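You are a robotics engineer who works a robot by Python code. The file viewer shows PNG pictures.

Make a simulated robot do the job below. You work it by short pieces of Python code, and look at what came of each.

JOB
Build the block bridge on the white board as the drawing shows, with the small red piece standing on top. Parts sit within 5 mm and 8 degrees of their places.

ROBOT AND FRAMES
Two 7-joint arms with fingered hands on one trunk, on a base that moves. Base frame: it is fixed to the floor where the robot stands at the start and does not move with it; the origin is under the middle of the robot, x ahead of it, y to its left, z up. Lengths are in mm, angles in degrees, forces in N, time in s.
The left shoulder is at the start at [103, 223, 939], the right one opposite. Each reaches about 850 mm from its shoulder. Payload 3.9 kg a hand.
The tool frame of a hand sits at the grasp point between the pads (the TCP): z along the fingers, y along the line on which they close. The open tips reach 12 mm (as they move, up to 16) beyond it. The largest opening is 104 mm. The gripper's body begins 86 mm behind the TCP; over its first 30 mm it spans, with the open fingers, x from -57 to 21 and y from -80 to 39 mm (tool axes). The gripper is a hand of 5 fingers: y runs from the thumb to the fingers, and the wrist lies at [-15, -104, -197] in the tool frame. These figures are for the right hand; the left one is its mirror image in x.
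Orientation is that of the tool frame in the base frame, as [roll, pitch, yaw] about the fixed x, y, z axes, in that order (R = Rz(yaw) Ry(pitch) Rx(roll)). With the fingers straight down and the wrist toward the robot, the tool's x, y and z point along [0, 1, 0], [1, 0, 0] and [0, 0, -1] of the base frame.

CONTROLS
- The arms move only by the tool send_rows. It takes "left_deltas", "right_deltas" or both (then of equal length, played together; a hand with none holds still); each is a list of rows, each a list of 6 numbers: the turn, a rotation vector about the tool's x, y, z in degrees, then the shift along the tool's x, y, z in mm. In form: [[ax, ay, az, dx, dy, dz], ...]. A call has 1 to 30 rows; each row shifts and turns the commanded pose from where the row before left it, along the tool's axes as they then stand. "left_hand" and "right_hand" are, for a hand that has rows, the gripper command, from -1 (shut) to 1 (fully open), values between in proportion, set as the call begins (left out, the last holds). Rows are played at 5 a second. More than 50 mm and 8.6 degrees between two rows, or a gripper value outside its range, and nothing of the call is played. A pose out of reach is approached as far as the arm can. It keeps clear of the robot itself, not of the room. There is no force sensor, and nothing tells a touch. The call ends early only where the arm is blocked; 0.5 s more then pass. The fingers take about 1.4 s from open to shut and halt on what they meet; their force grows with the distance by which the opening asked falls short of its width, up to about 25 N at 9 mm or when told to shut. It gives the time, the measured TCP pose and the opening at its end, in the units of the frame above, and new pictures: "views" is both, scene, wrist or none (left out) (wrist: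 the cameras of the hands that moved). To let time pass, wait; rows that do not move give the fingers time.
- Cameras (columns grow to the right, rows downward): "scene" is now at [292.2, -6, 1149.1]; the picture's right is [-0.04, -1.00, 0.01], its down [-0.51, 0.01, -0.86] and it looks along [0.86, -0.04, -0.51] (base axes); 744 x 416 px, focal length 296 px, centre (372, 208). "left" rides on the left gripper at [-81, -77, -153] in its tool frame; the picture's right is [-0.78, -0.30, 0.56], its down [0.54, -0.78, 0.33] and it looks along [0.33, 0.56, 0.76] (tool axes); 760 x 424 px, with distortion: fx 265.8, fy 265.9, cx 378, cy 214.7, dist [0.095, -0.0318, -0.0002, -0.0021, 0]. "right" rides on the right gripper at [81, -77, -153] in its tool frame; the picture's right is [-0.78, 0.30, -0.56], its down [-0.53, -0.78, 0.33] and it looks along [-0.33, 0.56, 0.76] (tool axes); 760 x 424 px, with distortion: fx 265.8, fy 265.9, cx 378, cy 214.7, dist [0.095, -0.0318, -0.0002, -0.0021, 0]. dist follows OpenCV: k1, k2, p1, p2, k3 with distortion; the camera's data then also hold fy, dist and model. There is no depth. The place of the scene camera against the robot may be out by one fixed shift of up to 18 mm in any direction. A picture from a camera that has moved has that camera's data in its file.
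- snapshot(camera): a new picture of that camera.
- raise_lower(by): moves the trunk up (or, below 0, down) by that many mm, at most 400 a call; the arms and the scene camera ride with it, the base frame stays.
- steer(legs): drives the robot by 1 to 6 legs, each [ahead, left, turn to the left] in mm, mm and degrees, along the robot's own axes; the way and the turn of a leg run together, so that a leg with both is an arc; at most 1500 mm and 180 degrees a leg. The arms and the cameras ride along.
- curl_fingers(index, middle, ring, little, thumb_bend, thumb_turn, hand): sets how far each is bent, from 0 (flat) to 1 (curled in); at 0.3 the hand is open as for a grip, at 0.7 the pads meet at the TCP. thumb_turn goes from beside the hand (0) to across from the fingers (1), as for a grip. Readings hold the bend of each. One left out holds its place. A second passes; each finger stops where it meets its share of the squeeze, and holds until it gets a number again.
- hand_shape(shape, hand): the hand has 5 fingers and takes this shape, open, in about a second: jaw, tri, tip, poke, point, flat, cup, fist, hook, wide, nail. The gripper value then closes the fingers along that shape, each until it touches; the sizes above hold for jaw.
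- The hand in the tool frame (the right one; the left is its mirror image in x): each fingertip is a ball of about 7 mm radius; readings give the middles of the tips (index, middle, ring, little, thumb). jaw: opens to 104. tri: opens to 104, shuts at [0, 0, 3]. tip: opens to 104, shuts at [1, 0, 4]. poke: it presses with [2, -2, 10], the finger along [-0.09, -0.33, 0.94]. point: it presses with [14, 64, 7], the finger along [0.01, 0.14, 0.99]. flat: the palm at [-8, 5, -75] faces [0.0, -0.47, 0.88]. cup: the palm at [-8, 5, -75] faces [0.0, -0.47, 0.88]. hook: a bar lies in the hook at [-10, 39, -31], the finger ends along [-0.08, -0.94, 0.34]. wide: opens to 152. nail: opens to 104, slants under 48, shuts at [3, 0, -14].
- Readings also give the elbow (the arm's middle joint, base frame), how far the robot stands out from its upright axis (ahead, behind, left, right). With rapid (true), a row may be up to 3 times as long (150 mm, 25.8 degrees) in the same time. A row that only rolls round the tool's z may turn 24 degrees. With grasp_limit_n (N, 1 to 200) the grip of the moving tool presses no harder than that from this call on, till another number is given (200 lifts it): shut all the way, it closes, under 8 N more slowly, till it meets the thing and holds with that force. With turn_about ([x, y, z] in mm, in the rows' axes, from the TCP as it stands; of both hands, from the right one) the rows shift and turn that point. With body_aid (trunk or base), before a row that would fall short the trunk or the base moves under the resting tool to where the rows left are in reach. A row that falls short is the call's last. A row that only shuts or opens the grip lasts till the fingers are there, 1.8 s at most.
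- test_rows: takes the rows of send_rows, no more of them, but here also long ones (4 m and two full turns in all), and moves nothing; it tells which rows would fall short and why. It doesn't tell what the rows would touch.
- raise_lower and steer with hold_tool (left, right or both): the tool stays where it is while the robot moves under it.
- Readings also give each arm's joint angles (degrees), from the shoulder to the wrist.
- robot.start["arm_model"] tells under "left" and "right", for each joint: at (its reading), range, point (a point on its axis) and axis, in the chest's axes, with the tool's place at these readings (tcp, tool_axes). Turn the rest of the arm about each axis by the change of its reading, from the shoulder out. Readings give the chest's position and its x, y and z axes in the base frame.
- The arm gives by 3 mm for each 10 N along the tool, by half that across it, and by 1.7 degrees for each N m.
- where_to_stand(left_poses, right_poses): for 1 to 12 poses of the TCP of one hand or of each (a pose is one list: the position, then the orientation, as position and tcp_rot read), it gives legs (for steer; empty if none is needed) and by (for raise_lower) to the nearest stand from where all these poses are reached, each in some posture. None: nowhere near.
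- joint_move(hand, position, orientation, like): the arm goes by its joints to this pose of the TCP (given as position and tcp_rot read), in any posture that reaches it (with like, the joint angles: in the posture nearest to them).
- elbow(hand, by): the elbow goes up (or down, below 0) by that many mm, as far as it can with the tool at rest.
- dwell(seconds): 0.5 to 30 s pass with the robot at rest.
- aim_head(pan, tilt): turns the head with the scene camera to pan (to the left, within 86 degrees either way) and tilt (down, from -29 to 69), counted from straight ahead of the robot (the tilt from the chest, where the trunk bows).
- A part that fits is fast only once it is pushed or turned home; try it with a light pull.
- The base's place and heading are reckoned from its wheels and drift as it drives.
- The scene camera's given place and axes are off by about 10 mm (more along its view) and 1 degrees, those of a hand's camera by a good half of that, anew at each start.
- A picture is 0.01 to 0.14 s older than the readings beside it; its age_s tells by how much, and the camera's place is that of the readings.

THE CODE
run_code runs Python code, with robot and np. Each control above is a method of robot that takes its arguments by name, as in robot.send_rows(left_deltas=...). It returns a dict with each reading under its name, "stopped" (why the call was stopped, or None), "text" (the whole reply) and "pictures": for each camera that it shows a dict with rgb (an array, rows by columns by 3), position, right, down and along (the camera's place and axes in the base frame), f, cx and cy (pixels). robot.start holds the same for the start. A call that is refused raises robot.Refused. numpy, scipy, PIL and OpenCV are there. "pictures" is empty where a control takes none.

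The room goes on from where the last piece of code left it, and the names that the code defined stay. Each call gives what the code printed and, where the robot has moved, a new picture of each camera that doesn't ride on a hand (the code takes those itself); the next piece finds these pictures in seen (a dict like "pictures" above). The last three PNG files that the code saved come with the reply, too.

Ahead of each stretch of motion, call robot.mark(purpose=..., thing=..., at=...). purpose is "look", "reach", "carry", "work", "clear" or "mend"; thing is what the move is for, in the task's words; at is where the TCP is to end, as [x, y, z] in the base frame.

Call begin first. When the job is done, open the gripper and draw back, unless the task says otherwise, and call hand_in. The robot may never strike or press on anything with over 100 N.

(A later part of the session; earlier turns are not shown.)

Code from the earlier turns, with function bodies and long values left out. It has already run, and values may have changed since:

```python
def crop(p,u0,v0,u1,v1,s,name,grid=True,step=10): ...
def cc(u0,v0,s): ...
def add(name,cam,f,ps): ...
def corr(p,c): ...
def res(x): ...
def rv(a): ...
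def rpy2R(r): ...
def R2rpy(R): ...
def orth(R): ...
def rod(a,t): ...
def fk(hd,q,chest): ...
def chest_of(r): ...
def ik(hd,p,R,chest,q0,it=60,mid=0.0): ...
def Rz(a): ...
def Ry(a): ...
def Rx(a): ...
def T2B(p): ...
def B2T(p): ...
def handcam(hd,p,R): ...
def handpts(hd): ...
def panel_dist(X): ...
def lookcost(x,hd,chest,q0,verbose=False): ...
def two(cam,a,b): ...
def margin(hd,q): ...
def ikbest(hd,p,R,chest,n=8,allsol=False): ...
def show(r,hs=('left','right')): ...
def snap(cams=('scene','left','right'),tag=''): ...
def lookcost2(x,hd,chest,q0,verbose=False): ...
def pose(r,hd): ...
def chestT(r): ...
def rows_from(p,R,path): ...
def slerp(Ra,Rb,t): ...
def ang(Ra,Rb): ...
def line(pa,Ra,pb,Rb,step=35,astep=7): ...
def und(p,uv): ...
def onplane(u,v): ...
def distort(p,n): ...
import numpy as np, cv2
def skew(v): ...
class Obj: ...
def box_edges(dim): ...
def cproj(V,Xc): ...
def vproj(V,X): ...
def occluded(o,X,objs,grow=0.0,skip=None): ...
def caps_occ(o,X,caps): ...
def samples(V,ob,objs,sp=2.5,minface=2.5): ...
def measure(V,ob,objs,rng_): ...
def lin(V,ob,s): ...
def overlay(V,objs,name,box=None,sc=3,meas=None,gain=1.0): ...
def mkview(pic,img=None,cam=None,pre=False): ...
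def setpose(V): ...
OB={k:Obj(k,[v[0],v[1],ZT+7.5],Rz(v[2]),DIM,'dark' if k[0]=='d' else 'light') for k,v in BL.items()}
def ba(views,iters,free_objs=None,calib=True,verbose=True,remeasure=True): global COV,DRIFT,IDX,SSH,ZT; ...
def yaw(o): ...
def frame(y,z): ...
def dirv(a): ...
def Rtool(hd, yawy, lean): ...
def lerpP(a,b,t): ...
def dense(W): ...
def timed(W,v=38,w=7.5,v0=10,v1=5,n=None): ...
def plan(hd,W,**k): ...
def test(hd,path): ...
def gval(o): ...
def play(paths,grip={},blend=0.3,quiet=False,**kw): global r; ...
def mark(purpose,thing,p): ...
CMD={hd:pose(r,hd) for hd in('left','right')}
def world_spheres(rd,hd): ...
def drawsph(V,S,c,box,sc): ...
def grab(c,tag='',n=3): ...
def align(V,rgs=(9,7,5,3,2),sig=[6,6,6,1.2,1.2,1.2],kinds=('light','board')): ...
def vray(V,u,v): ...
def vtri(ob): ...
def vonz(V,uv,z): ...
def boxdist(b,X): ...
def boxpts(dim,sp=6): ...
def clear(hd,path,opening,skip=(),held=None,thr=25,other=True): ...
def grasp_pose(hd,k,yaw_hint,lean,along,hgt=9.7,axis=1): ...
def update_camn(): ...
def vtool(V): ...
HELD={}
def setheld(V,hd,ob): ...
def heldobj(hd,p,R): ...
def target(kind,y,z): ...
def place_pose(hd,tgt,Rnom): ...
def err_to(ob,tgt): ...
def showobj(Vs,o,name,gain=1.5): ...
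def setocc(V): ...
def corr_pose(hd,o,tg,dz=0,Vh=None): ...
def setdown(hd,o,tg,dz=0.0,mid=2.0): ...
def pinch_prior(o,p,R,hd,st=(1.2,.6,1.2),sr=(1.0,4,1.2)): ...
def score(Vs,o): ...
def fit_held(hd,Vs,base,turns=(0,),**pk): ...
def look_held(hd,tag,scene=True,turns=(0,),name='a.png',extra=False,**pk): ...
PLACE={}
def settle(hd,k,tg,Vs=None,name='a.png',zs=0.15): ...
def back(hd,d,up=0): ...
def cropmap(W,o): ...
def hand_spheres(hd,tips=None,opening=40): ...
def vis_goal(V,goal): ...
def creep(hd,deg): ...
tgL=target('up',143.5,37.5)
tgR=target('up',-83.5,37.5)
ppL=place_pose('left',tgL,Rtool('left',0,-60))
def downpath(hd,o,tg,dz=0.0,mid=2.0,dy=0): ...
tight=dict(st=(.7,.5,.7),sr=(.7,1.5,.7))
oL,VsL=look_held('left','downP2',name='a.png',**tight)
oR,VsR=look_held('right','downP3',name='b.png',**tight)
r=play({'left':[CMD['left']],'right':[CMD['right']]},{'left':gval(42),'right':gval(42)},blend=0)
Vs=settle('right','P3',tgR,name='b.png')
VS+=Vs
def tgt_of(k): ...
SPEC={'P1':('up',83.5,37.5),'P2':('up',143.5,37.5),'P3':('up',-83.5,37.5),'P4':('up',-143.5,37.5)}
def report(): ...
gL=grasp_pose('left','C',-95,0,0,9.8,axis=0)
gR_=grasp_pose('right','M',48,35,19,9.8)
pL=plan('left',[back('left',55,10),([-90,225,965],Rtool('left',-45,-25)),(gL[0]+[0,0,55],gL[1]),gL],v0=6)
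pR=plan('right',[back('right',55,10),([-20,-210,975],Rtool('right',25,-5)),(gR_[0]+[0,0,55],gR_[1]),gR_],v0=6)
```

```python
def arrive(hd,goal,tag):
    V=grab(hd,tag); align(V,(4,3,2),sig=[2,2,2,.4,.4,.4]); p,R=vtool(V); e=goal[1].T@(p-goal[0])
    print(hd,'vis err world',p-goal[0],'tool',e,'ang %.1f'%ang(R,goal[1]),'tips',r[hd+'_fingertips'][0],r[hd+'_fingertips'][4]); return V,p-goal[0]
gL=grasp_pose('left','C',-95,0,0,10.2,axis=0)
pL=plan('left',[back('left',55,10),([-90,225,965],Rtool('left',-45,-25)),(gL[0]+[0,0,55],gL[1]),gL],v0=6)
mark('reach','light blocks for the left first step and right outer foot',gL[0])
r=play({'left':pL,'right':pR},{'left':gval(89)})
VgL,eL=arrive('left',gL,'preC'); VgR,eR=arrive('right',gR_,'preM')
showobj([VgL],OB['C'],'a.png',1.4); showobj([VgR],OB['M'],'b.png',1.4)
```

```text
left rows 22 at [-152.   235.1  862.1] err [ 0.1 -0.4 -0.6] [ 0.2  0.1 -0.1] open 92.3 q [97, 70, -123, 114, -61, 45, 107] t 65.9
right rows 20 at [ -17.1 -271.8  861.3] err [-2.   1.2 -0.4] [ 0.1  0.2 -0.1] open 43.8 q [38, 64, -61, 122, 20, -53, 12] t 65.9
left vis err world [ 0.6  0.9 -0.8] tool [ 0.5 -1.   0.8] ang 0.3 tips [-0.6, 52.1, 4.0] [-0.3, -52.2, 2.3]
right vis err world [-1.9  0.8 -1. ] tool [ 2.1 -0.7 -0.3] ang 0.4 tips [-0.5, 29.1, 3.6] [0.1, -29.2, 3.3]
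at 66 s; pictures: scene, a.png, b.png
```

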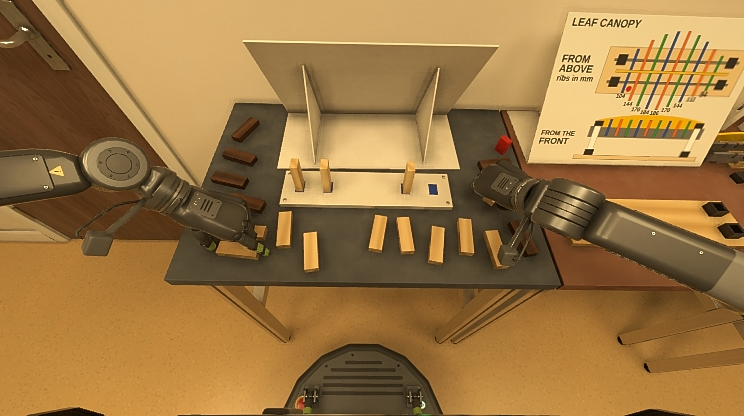

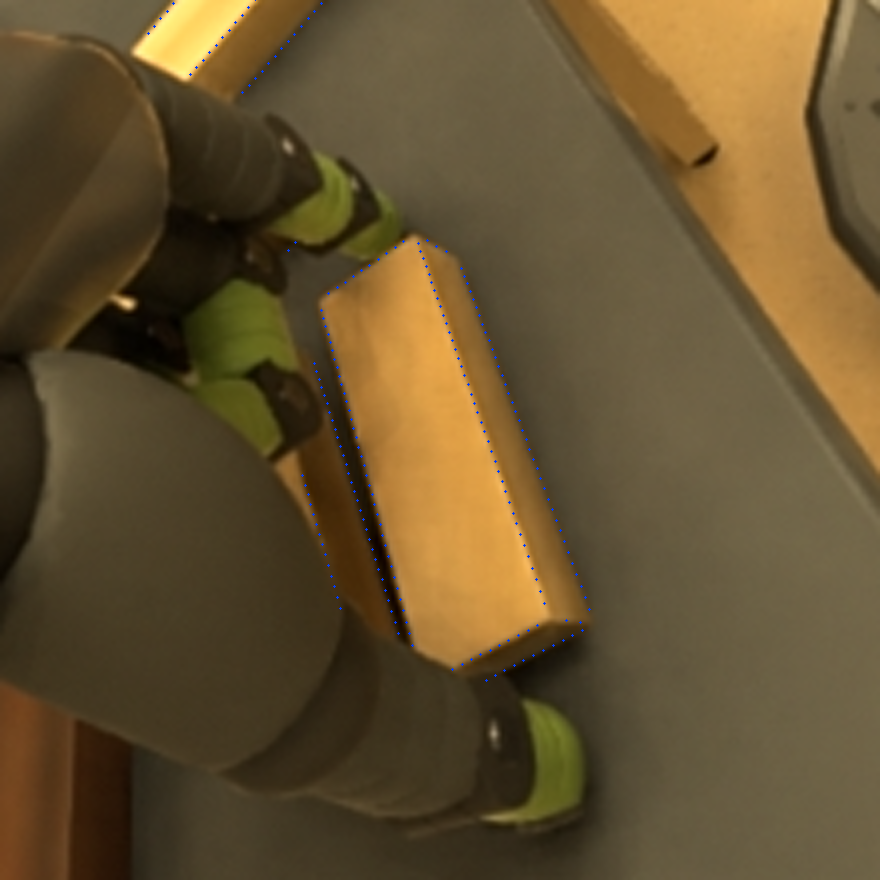

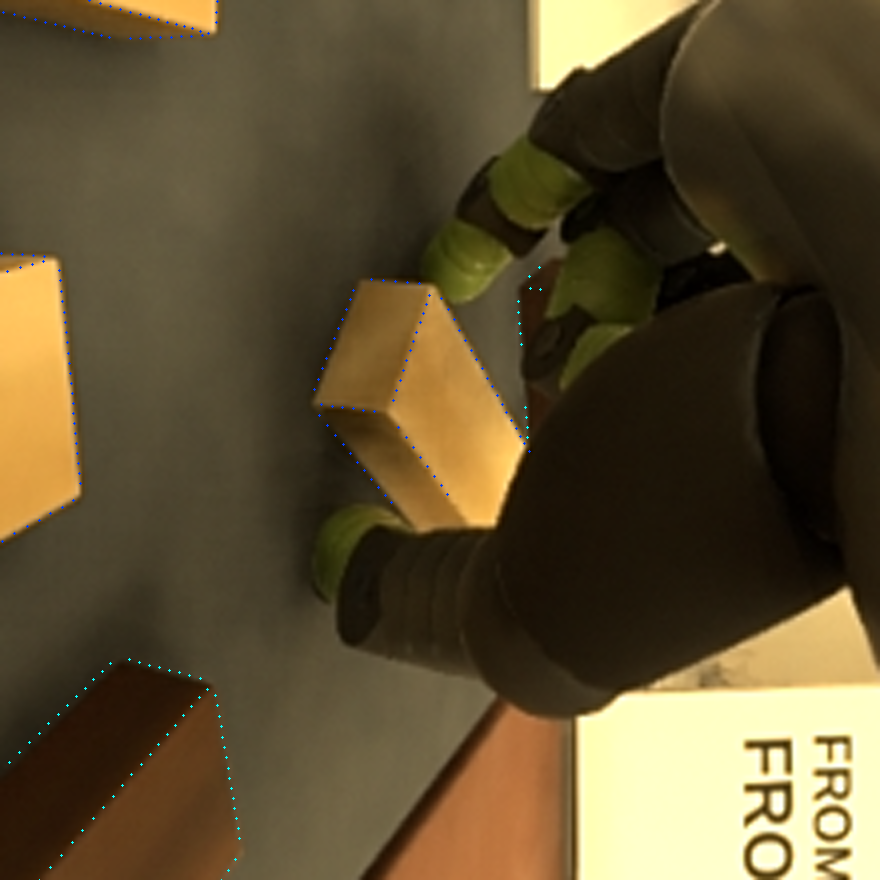

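```python
def pinch(items,N=12):
    global r
    r=play({hd:[CMD[hd]]*3 for hd in items},{hd:-1 for hd in items},blend=0,grasp_limit_n=N)
    for (hd,(k,V)),nm in zip(items.items(),'ab'):
        setheld(V,hd,OB[k]); del OB[k]
    for (hd,(k,V)),nm in zip(items.items(),'ab'):
        look_held(hd,'grip'+k,scene=False,name=nm+'.png',st=(1.2,1.2,1.2),sr=(1,2,2))
pinch({'left':('C',VgL),'right':('M',VgR)})
tgL=target(*SPEC['L1']); tgR=target(*SPEC['P4'])
ppL=place_pose('left',tgL,Rtool('left',-90,0)); ppR=place_pose('right',tgR,Rtool('right',0,-55))
p0,R0_=CMD['left']
pL=plan('left',[(p0+[0,0,130],R0_),(ppL[0]+[0,0,48],ppL[1]),(ppL[0]+[0,0,8],ppL[1])])
p0,R0_=CMD['right']
pR=plan('right',[(p0+[0,0,50],R0_),([-10,-215,965],Rtool('right',20,-15)),(ppR[0]+[0,-5,45],ppR[1]),(ppR[0]+[0,0,8],ppR[1])],w=8)
tl,tr=test('left',pL),test('right',pR)
print(len(pL),tl,clear('left',pL,72,held=HELD['left'])); print(len(pR),tr,clear('right',pR,22,held=HELD['right']))
```

```text
left rows 3 at [-152.1  235.   862.1] err [-0.1 -0.4 -0.4] [ 0.1  0.1 -0.1] open 74.0 q [97, 70, -123, 114, -61, 45, 107] t 68.3
right rows 3 at [ -17.  -271.8  861.4] err [-1.3  0.8 -0.1] [ 0.1  0.1 -0.1] open 21.9 q [38, 64, -61, 122, 20, -53, 12] t 68.3
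in hand [0.  2.2 6.2] change [0.5 1.7 1. ] [-0.3  0.6  0.3] sd [0.3, 0.4, 0.5, 0.5, 0.5, 0.3] d [[-0.5, 0.2, -0.0]] n [122] score 102
in hand [-16.9   0.4  16.7] change [-0.5  0.1  0.4] [ 0.6 -0.2 -0.2] sd [1.0, 0.4, 0.7, 0.8, 0.8, 0.8] d [[-1.1, -0.2, -1.1]] n [46] score 31
14 every row is in reach {'B': (17.4, 'row0.0', 's24'), 'held-B': (11.1, 'row0.0'), 'D': (20.9, 'row0.0', 's11'), 'table': (13.8, 'row0.0', 's24'), 'held-table': (11.1, 'row0.0'), 'held-P1': (7.9, 'row13.0'), 'held-P2': (7.8, 'row13.0'), 'P1': (11.1, 'row13.0', 's11'), 'P2': (13.0, 'row13.0', 's24')}
19 every row is in reach {'table': (13.8, 'row0.0', 's24'), 'held-table': (13.0, 'row0.0'), 'held-board': (8.0, 'row18.0')}
at 68 s; pictures: scene, a.png, b.png
```

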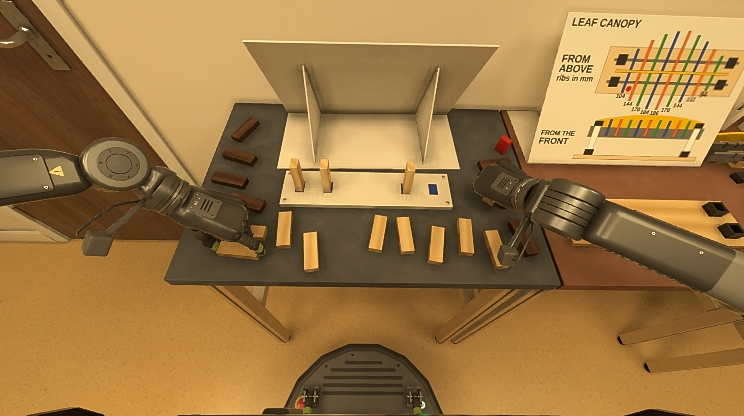

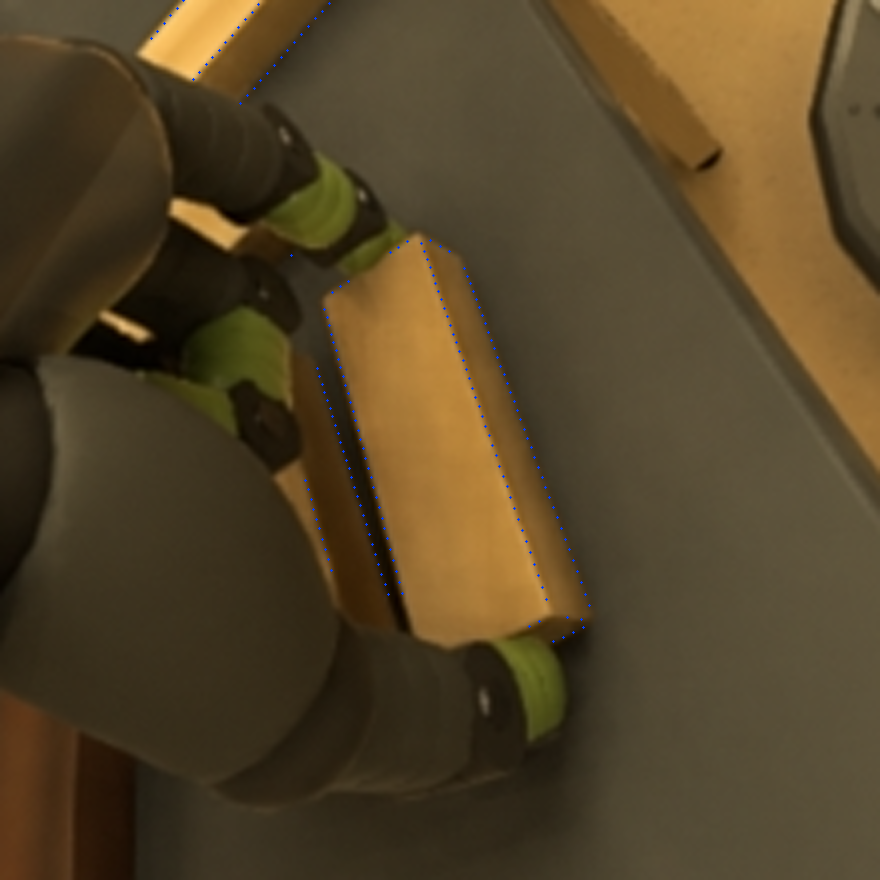

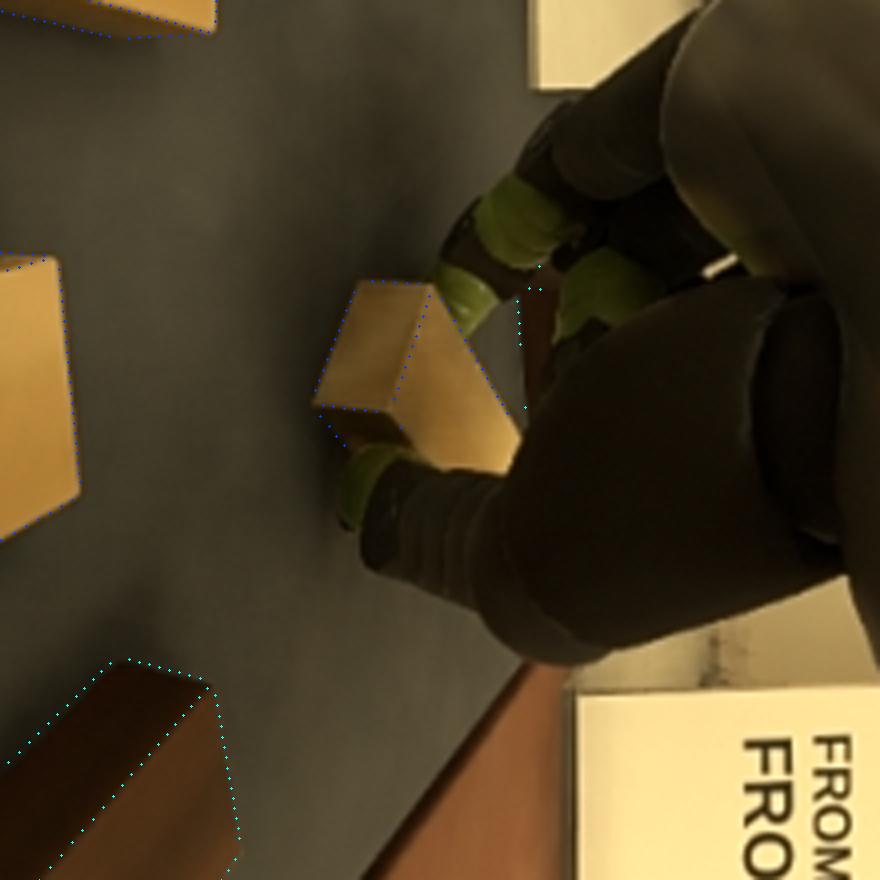

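```python
mark('carry','left first step and right outer foot',ppL[0])
r=play({'left':pL,'right':pR})
oL,VsL=look_held('left','hoverL1',turns=(0,-3,3),name='a.png'); print('err',*err_to(oL,tgL))
oR,VsR=look_held('right','hoverP4',turns=(0,-3,3),name='b.png'); print('err',*err_to(oR,tgR))
```

```text
left rows 14 at [ -2.2 114.  956.9] err [ 0.8  0.2 -0.9] [0.  0.1 0.1] open 73.6 q [102, 40, -113, 91, -50, 50, 123] t 73.0
right rows 19 at [  -3.1 -150.   929.3] err [-0.1 -0.5 -0.9] [-0.2  0.3 -0.1] open 22.8 q [28, 57, -42, 110, 75, -29, 50] t 73.0
in hand [0.2 2.1 6.2] change [ 0.2 -0.1 -0. ] [0.2 1.1 0.1] sd [0.3, 0.3, 0.4, 0.4, 0.5, 0.3] d [[0.3, -0.2, -1.9], [0.1, 0.3, -0.2]] n [120, 62] score 140
err [ 2.  -0.2  6.6] [ 0.3 -1.   0.1]
in hand [-15.9  -0.2  16.6] change [ 1.1 -0.6 -0.1] [0.6 0.8 0.5] sd [0.3, 0.2, 0.4, 0.4, 0.4, 0.6] d [[0.1, 1.3, -0.1], [0.2, 0.3, -0.2]] n [53, 50] score 78
err [0.5 0.3 7.8] [0.5 1.  0.1]
at 73 s; pictures: scene, a.png, b.png
```

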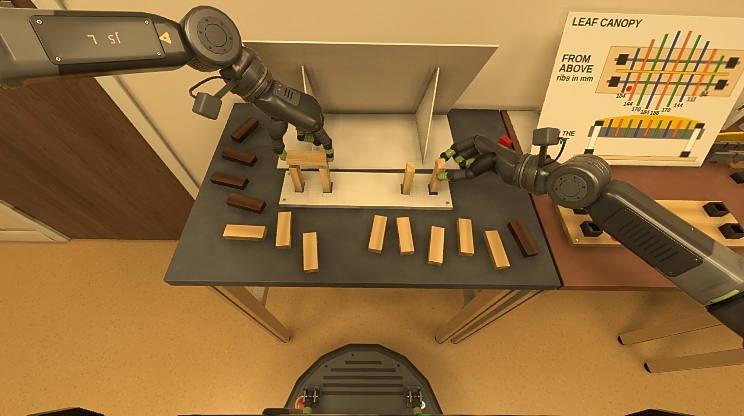

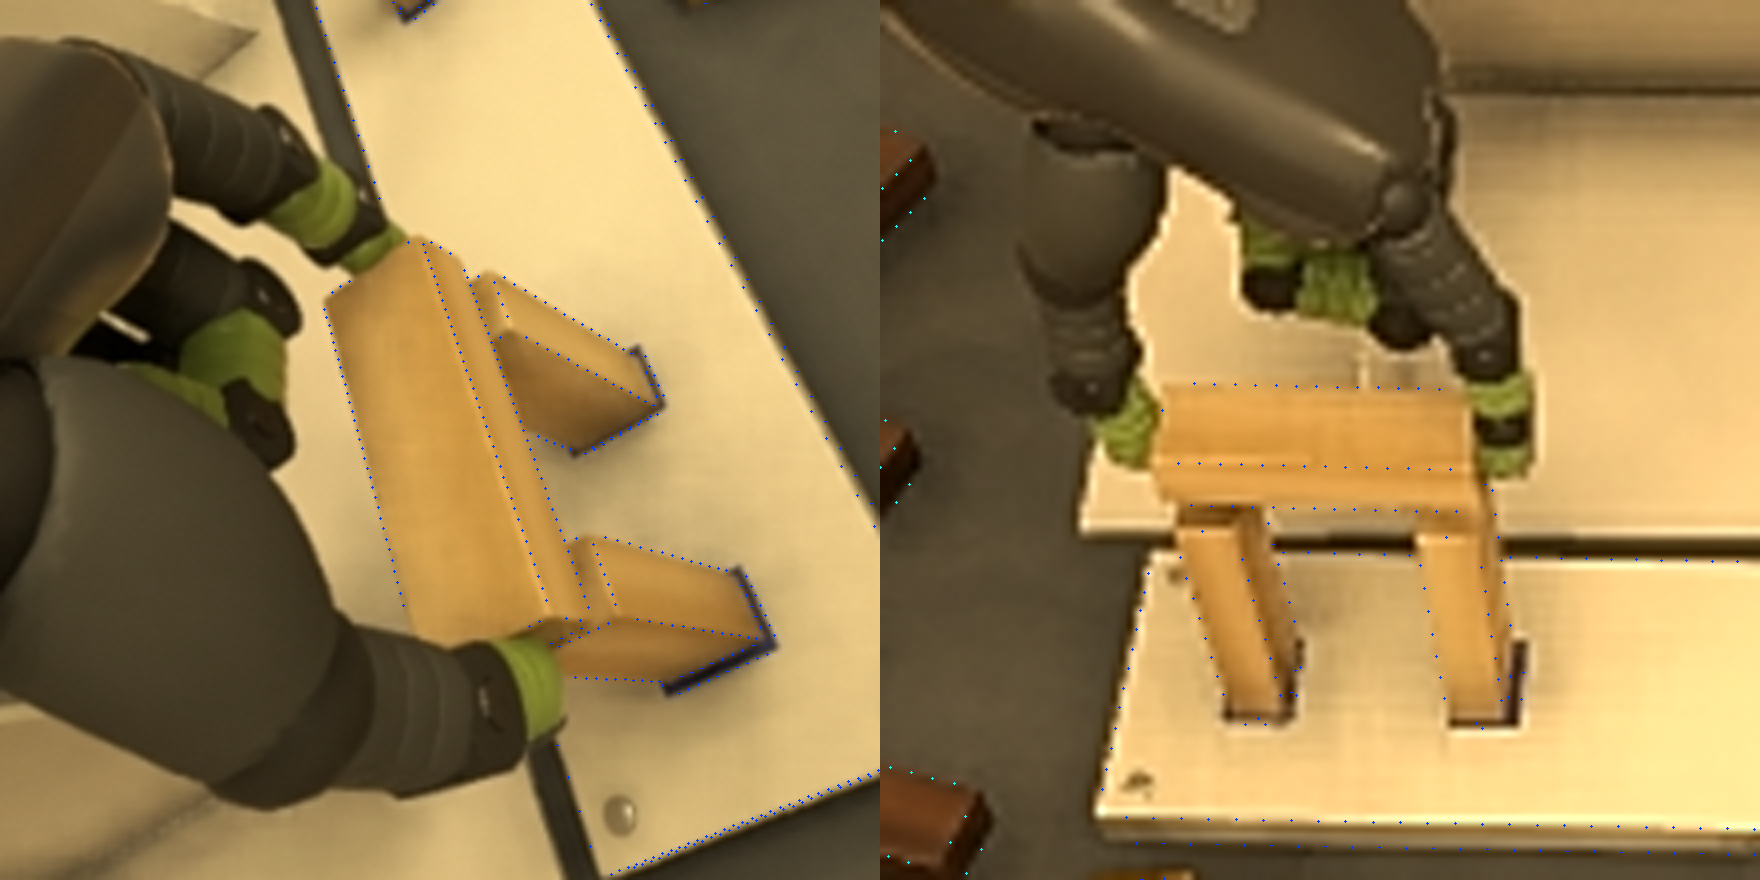

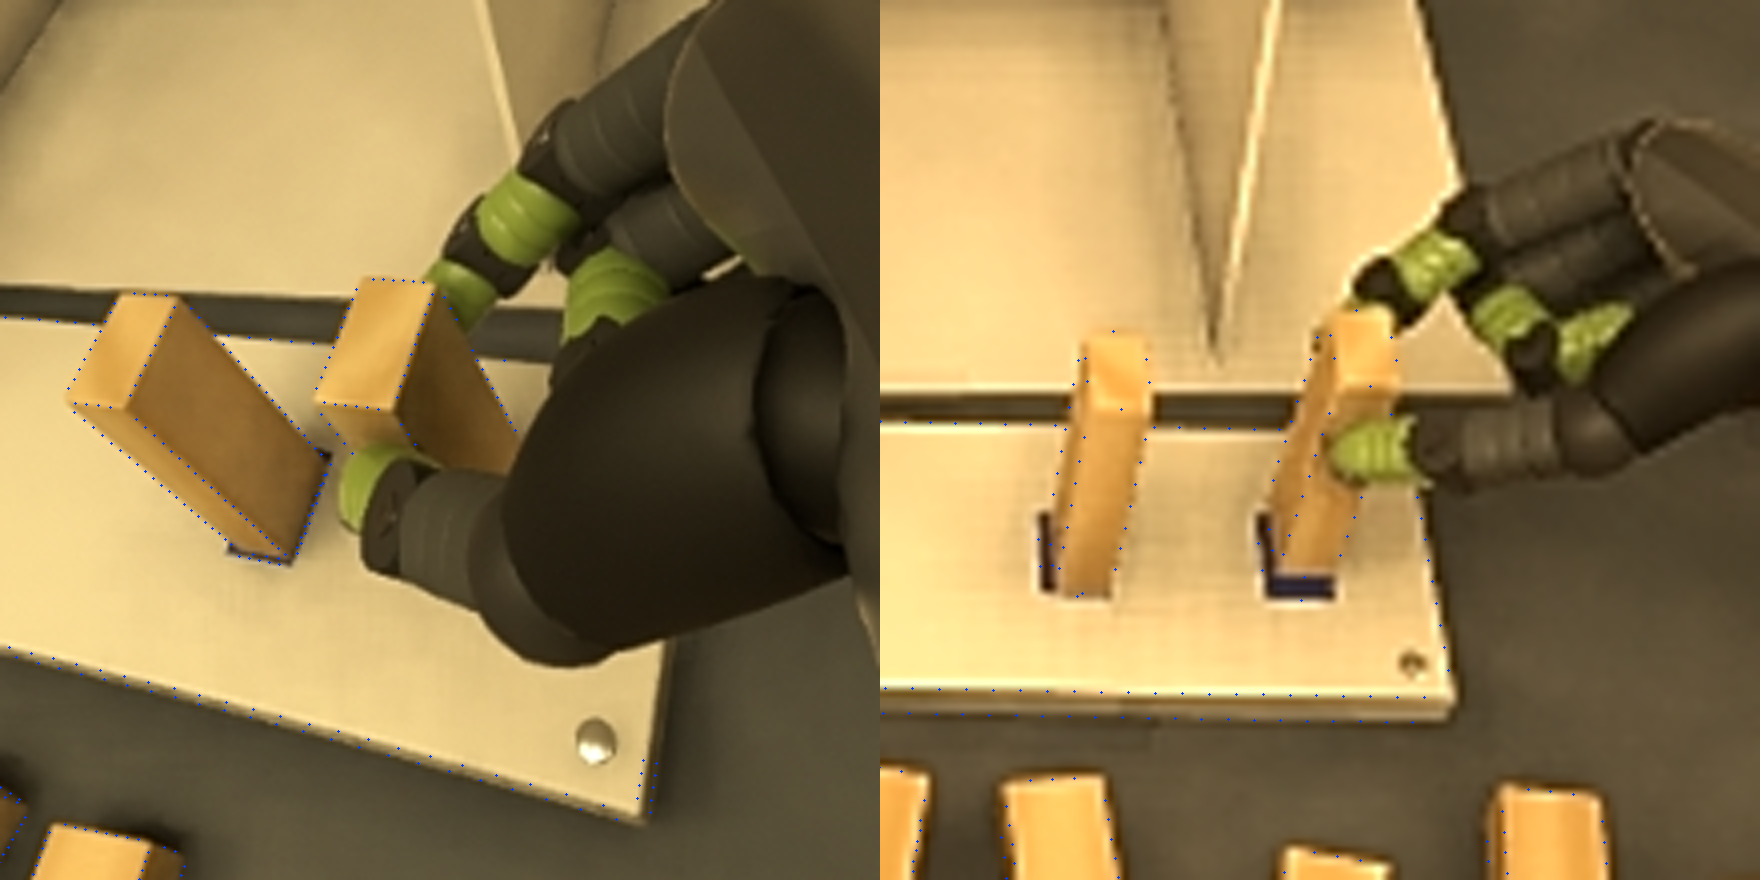

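```python
r=play({'left':downpath('left',oL,tgL,-0.1),'right':downpath('right',oR,tgR,-0.4,dy=0.2)},blend=0)
oL,VsL=look_held('left','downL1',name='a.png',**tight); print('err',*err_to(oL,tgL))
oR,VsR=look_held('right','downP4',name='b.png',**tight); print('err',*err_to(oR,tgR))
```

```text
left rows 3 at [ -5.8 113.9 950.1] err [-1.1 -0.1 -0.7] [ 0.3 -0.2 -0.2] open 73.6 q [101, 40, -113, 90, -50, 51, 122] t 74.0
right rows 3 at [  -3.3 -147.4  922.1] err [0.6 2.2 0.3] [ 0.2 -0.1  0.1] open 22.8 q [27, 57, -42, 110, 74, -27, 49] t 74.0
in hand [0.2 2.1 6.2] change [ 0.  0. -0.] [0.1 0.1 0. ] sd [0.2, 0.2, 0.4, 0.4, 0.5, 0.2] d [[1.1, -1.4, -0.8], [0.1, 0.3, -0.2]] n [100, 58] score 130
err [-0.8  0.2  0.3] [ 0.4 -0.3 -0.4]
in hand [-15.8  -0.3  16.6] change [ 0.  -0.1  0. ] [0.1 0.1 0. ] sd [0.3, 0.2, 0.4, 0.4, 0.4, 0.5] d [[-0.1, 0.9, 0.2], [0.2, 0.3, -0.2]] n [52, 42] score 71
err [-0.6  1.4  0.1] [ 0.4 -0.2  0.2]
at 74 s; pictures: scene, a.png, b.png
```

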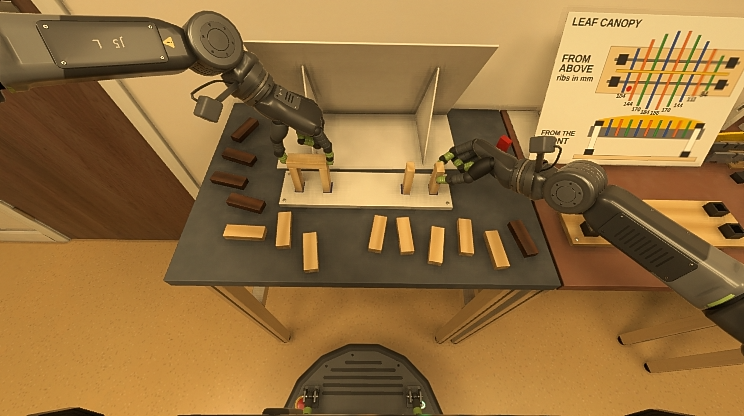

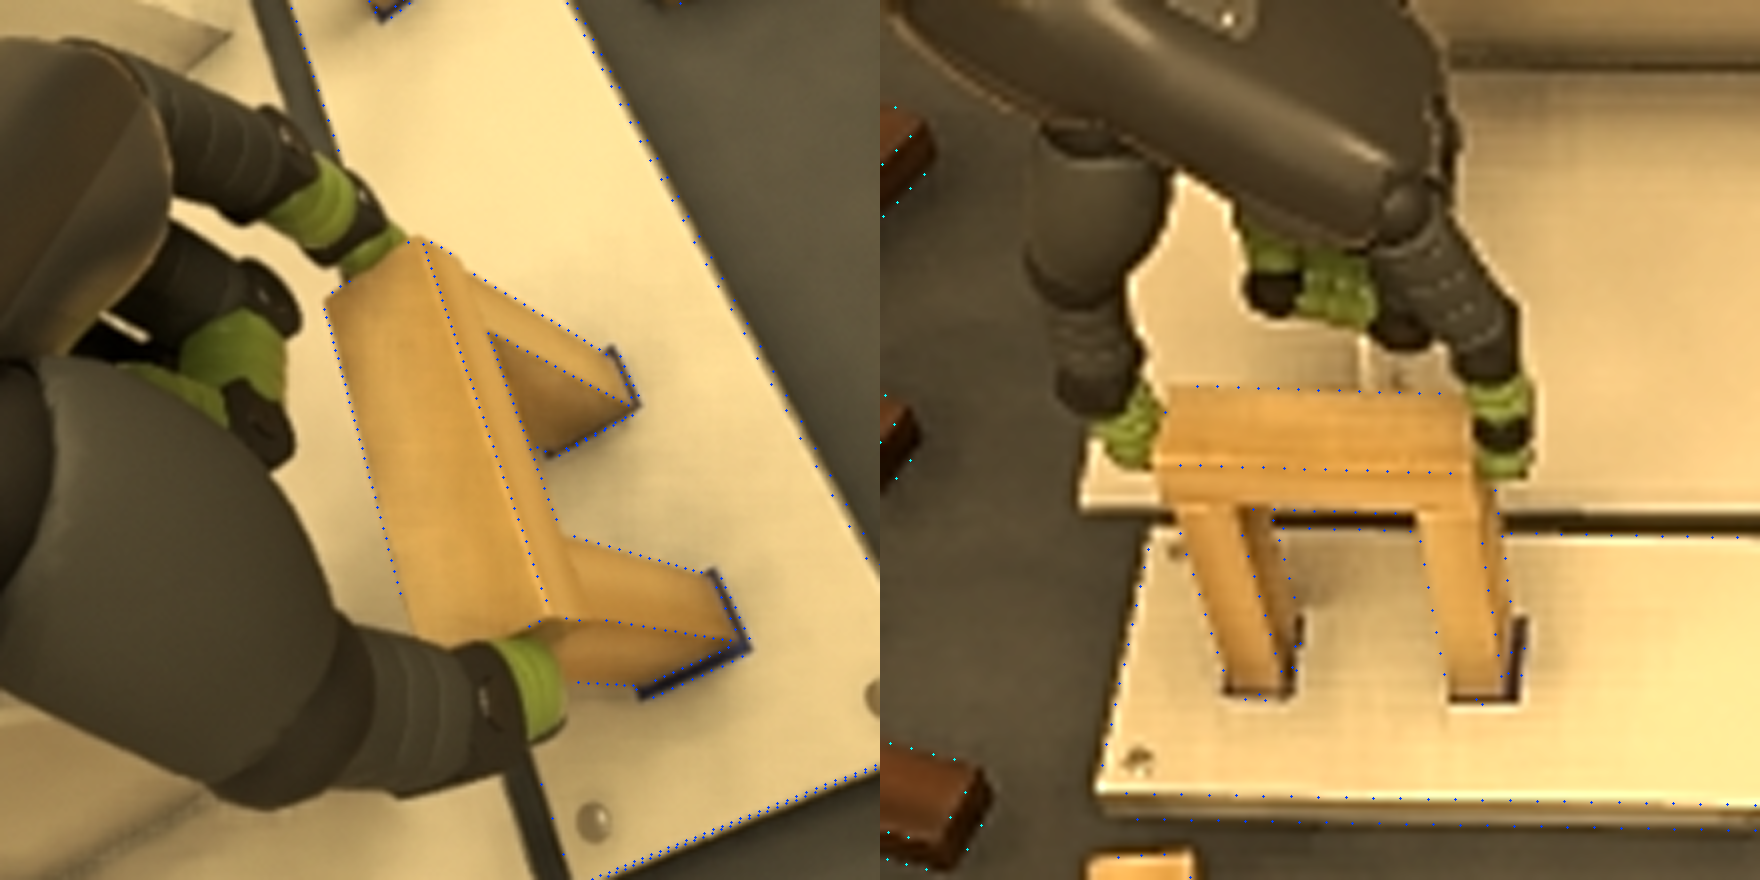

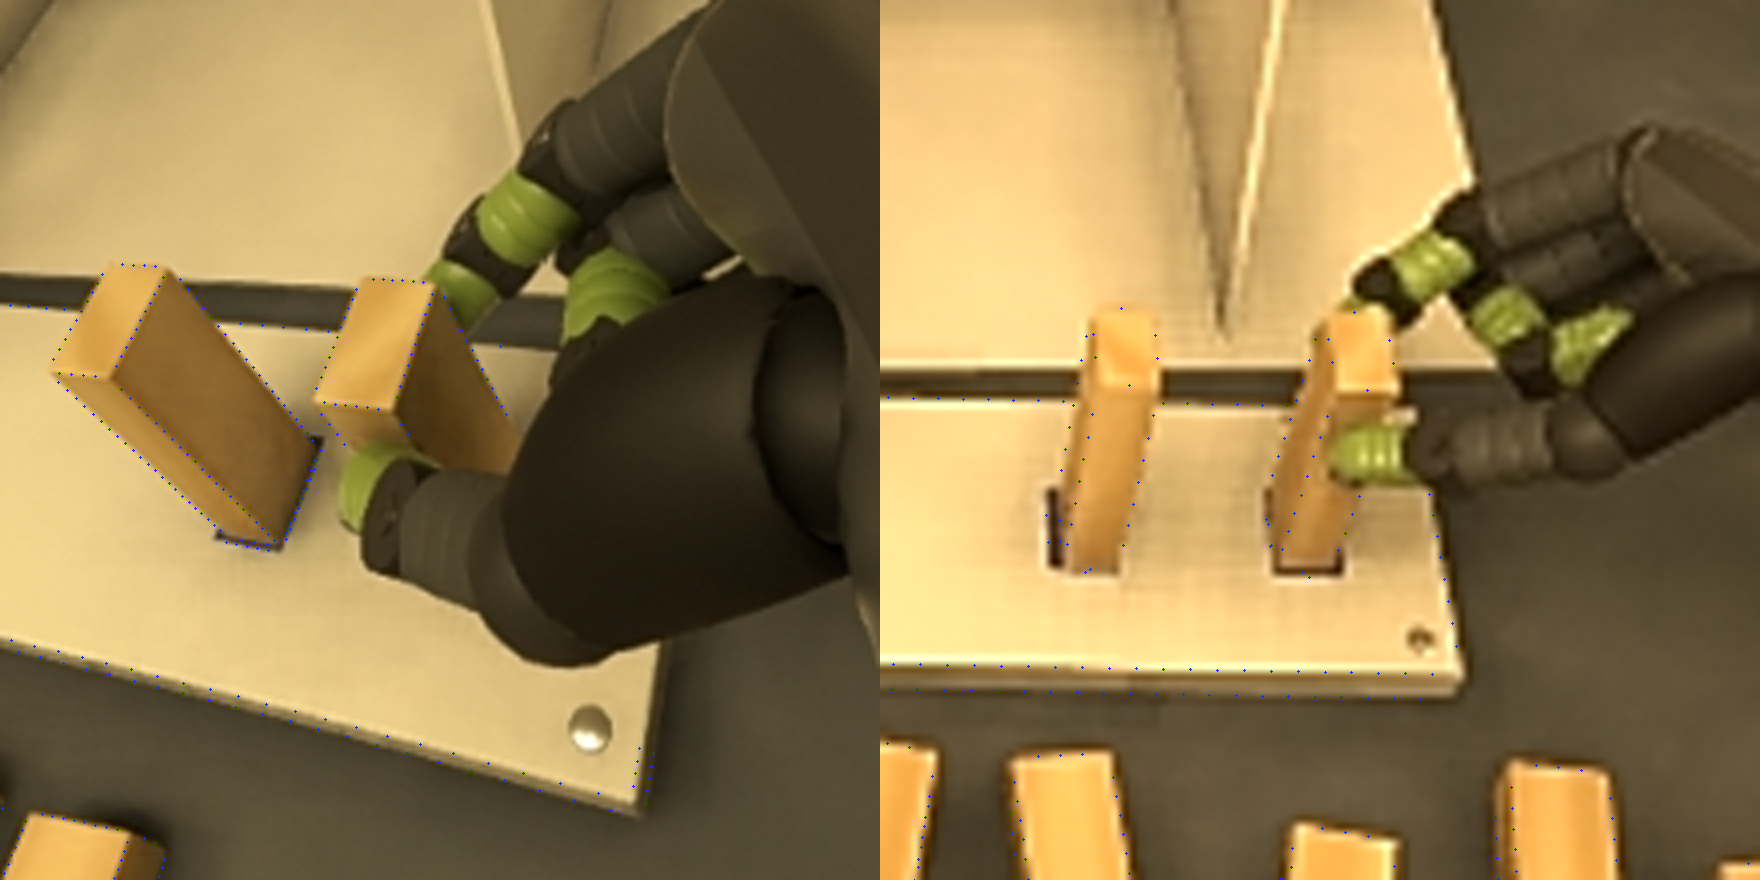

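```python
LAST={'left':oL,'right':oR}
mark('clear','left first step and right outer foot',CMD['left'][0])
r=play({'left':[CMD['left']],'right':[CMD['right']]},{'left':gval(92),'right':gval(38)},blend=0)
Vs=settle('left','L1',tgL,name='a.png'); Vs=settle('right','P4',tgR,name='b.png'); report()
gL=grasp_pose('left','B',-2,0,0,10.0); gR_=grasp_pose('right','K',95,0,0,10.0)
for nm,W in [('direct',[back('left',50),([-70,190,990],Rtool('left',-45,0)),(gL[0]+[0,0,55],gL[1]),gL]),('lean',[back('left',50),([-60,190,1000],Rtool('left',-45,-35)),(gL[0]+[0,0,70],Rtool('left',-5,-15)),gL])]:
    pL=plan('left',W,v0=6); print(nm,len(pL),test('left',pL),clear('left',pL[:4],92),clear('left',pL[3:],38))
pR=plan('right',[back('right',55,10),([-80,-235,965],Rtool('right',50,-20)),(gR_[0]+[0,0,55],gR_[1]),gR_],v0=6)
print(len(pR),test('right',pR),clear('right',pR,38))
```

```text
left rows 1 at [ -5.8 113.9 950.3] err [-1.1 -0.1 -0.5] [ 0.3 -0.2 -0.1] open 95.5 q [101, 40, -113, 90, -50, 51, 122] t 75.6
right rows 1 at [  -3.3 -147.7  922.3] err [0.6 1.9 0.5] [ 0.2 -0.1  0.1] open 38.4 q [27, 57, -42, 110, 74, -27, 49] t 75.6
L1 placed err [-1.6  0.7 -0. ] [ 0.  -0.2  0. ] sd [0.1, 0.1, 0.1, 0.2, 0.2, 0.2] score 125 of [116, 58]
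P4 placed err [-0.3  1.2 -0. ] [ 0.1  0.  -0.3] sd [0.2, 0.1, 0.1, 0.2, 0.2, 0.5] score 77 of [59, 46]
P1 [-0.4  1.4  0.1] [ 0.2  0.  -1. ] | P2 [-0.  -0.7  0.2] [-0.1 -0.1 -0.5] | P3 [-0.7 -1.3 -0. ] [0.  0.  0.2] | P4 [-0.3  1.2 -0. ] [ 0.1  0.  -0.3] | L1 [-1.6  0.7 -0. ] [ 0.  -0.2  0. ] | 
direct 19 left hand would fall short: row 14, 15, 16 (row 14: joint 5, 7 at its end (1 is at the shoulder); short by 4.0 mm and 2.0 degrees; another posture of the arm reaches the last pose; with body_aid the robot looks for a place from which the rows are in reach)
left fingertips at the last pose, as now bent (base frame): [[610.0, 119.0, 858.0], [552.0, 114.0, 910.0], [546.0, 129.0, 919.0], [542.0, 140.0, 925.0], [506.0, 93.0, 859.0]] {'P1': (16.8, 'row0.0', 's11'), 'P2': (19.9, 'row0.0', 's24'), 'L1': (7.5, 'row0.0', 's11')} {'B': (6.4, 'row15.0', 's24'), 'd4': (10.7, 'row15.0', 's8'), 'table': (3.0, 'row15.0', 's24')}
lean 21 left hand would fall short: row 12, 13, 14, 15, 16, 17, 18, 19, 20 (row 12: joint 3, 7 at its end (1 is at the shoulder); short by 5.0 mm and 3.0 degrees; another posture of the arm reaches the last pose; with body_aid the robot looks for a place from which the rows are in reach)
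left fingertips at the last pose, as now bent (base frame): [[610.0, 119.0, 858.0], [552.0, 114.0, 910.0], [546.0, 129.0, 919.0], [541.0, 140.0, 925.0], [506.0, 93.0, 859.0]] {'P1': (16.8, 'row0.0', 's11'), 'P2': (19.9, 'row0.0', 's24'), 'L1': (7.5, 'row0.0', 's11')} {'B': (6.4, 'row17.0', 's24'), 'd4': (10.7, 'row17.0', 's8'), 'table': (3.0, 'row17.0', 's24')}
22 every row is in reach {'P4': (5.4, 'row0.0', 's11'), 'J': (6.7, 'row21.0', 's8'), 'K': (6.4, 'row20.0', 's24'), 'd6': (10.7, 'row21.0', 's21'), 'table': (3.0, 'row21.0', 's24')}
at 76 s; pictures: scene, a.png, b.png
```

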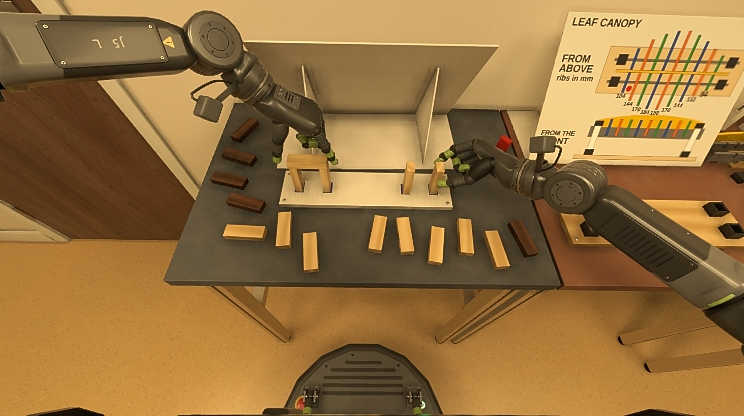

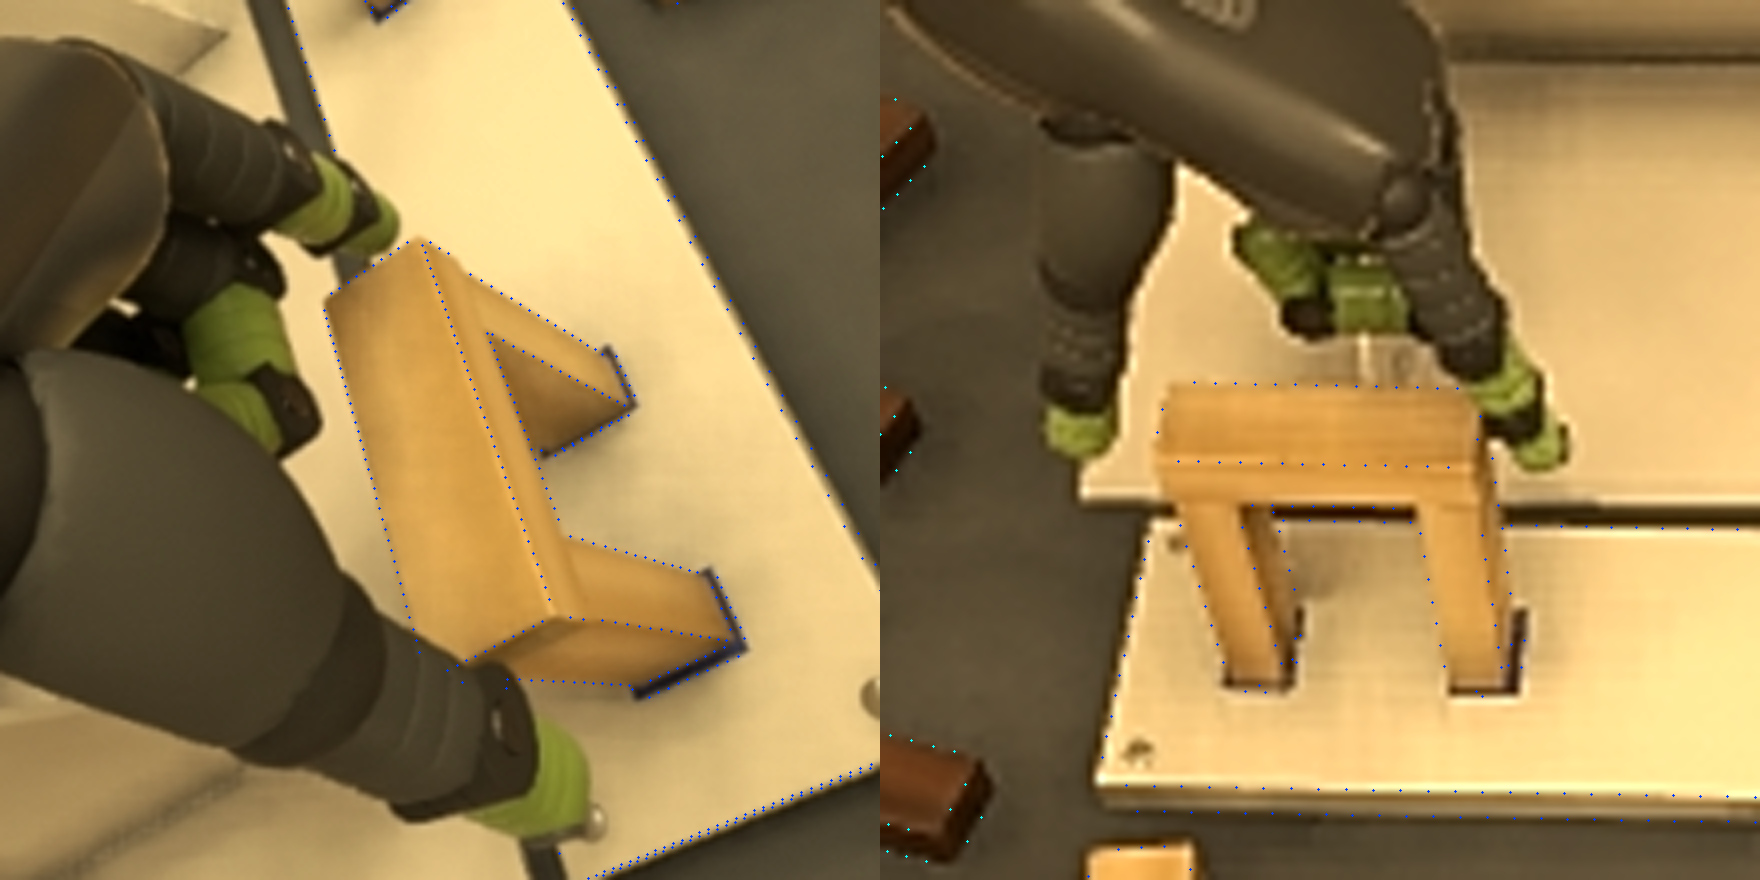

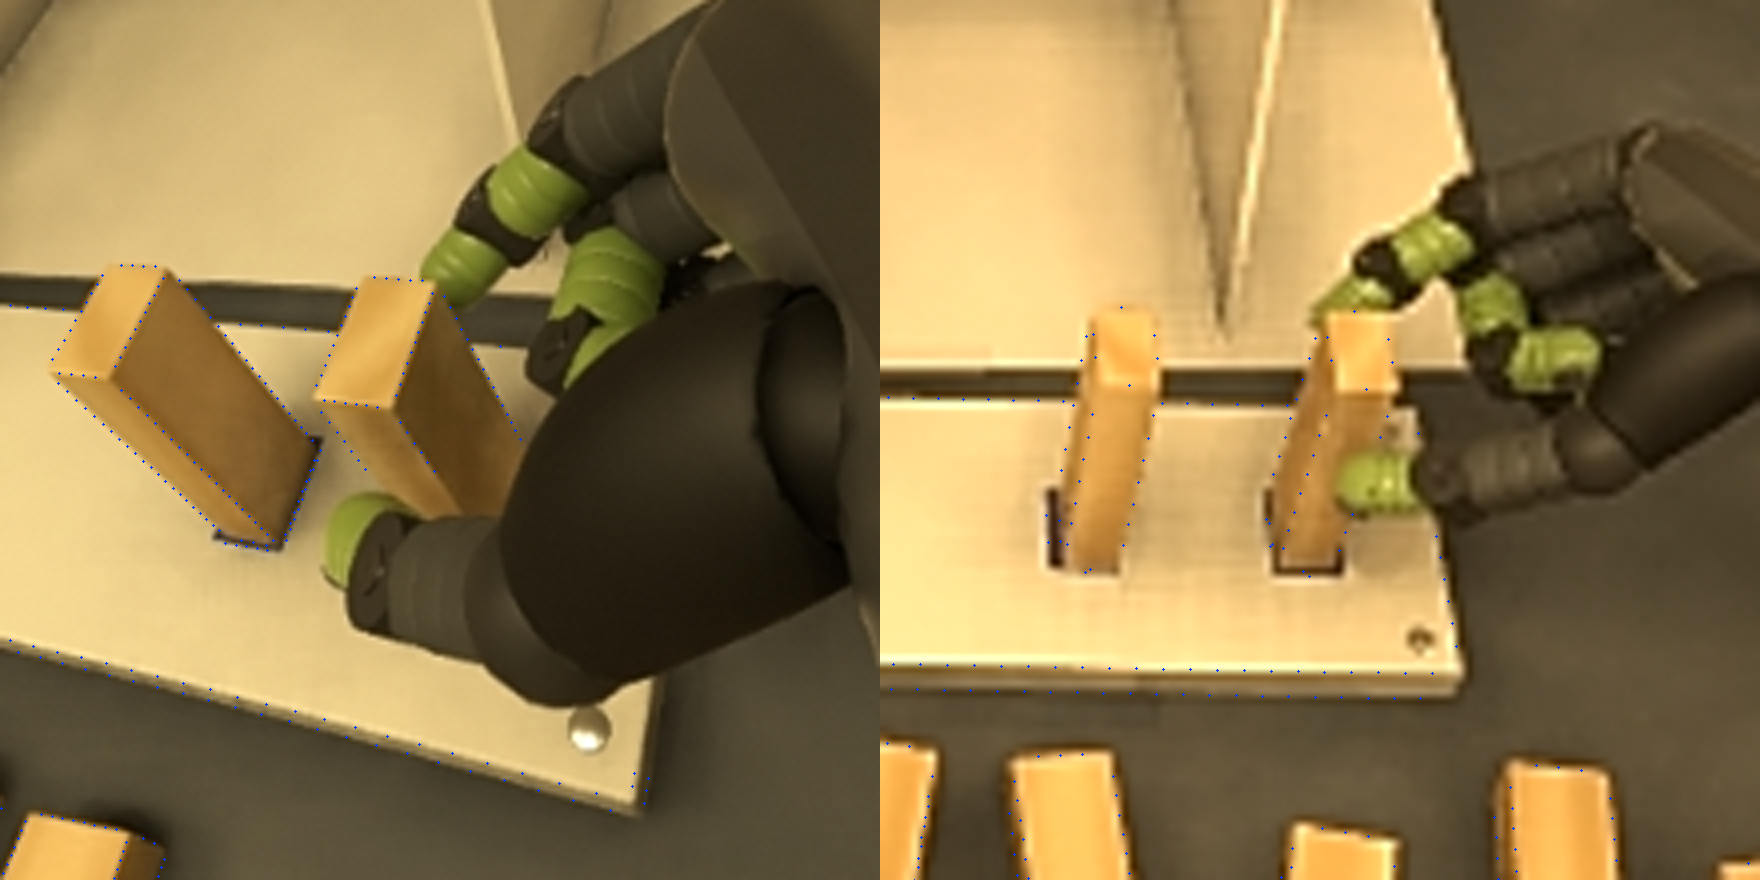

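```python
def jway(hd,A,B,qB0,n=5,qA0=None):
    ch=chestT(r); qA,_,_=ik(hd,A[0],A[1],ch,r[hd+'_joint angles'] if qA0 is None else qA0); qB,e1,e2=ik(hd,B[0],B[1],ch,qB0)
    print('qA',qA.round(0),'qB',qB.round(0),round(e1,1))
    return [A]+[fk(hd,qA+(qB-qA)*t,ch)[:2] for t in np.arange(1,n)/n]+[B]
for qB0 in ([75,72,-105,137,28,-60,78],[90,68,-120,137,15,-55,90]):
    W=jway('left',back('left',55),(gL[0]+[0,0,55],gL[1]),qB0,4)+[gL]
    print([w[0].round(0).tolist() for w in W])
    pL=plan('left',W,v0=6); print(len(pL),test('left',pL),clear('left',pL[:4],92),clear('left',pL[3:],38))
```

```text
qA [ 106.   40. -111.   90.  -47.   56.  124.] qB [  82.   71. -101.  140.   36.  -69.   78.] 0.1
[[-3.0, 114.0, 1006.0], [-2.0, 43.0, 1040.0], [21.0, 61.0, 1052.0], [2.0, 139.0, 995.0], [-113.0, 232.0, 917.0], [-113.0, 232.0, 862.0]]
24 every row is in reach {'P1': (16.9, 'row0.0', 's11'), 'P2': (20.0, 'row0.0', 's24'), 'L1': (7.5, 'row0.0', 's11')} {'L1': (19.0, 'row12.3', 's11'), 'B': (6.4, 'row20.0', 's24'), 'd4': (10.7, 'row20.0', 's8'), 'table': (3.0, 'row20.0', 's24')}
qA [ 106.   40. -111.   90.  -47.   56.  124.] qB [  99.   69. -119.  140.   36.  -65.   84.] 0.0
[[-3.0, 114.0, 1006.0], [-4.0, 52.0, 1035.0], [15.0, 67.0, 1044.0], [-4.0, 140.0, 991.0], [-113.0, 232.0, 917.0], [-113.0, 232.0, 862.0]]
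24 every row is in reach {'P1': (16.6, 'row0.0', 's11'), 'P2': (19.7, 'row0.0', 's24'), 'L1': (7.4, 'row0.0', 's11')} {'L1': (17.3, 'row12.3', 's11'), 'B': (6.4, 'row20.0', 's24'), 'd4': (10.7, 'row20.0', 's8'), 'table': (3.0, 'row20.0', 's24')}
at 76 s; pictures: scene
```

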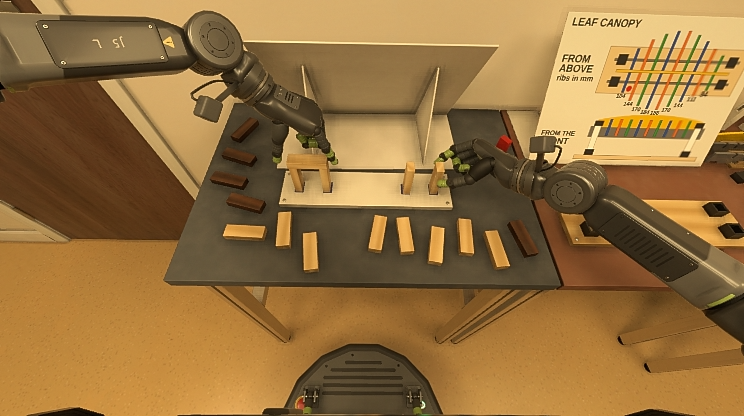

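```python
W0=jway('left',back('left',55),(gL[0]+[0,0,55],gL[1]),[90,68,-120,137,15,-55,90],4)
for off in ([[-25,30,0],[-55,40,-5],[-55,30,10]],[[-20,10,0],[-45,15,0],[-45,15,10]]):
    W=[W0[0]]+[(w[0]+o_,w[1]) for w,o_ in zip(W0[1:4],off)]+[W0[4],gL]
    pL=plan('left',W,v0=6); tl=test('left',pL); print(len(pL),tl[:150],clear('left',pL[:6],92),clear('left',pL[5:],38,thr=40))
    if 'every' in tl: break
print([p[0].round(0).tolist() for p in pL[:7]])
```

```text
qA [ 106.   40. -111.   90.  -47.   56.  124.] qB [  99.   69. -119.  140.   36.  -65.   84.] 0.0
23 every row is in reach {'P1': (16.9, 'row0.0', 's11'), 'P2': (20.0, 'row0.0', 's24'), 'L1': (7.6, 'row0.0', 's11')} {'B': (6.4, 'row17.0', 's24'), 'd4': (10.7, 'row17.0', 's8'), 'table': (3.0, 'row17.0', 's24')}
[[-4.0, 114.0, 959.0], [-4.0, 114.0, 975.0], [-5.0, 111.0, 998.0], [-11.0, 104.0, 1013.0], [-17.0, 97.0, 1022.0], [-23.0, 91.0, 1028.0], [-28.0, 89.0, 1033.0]]
at 76 s; pictures: scene
```

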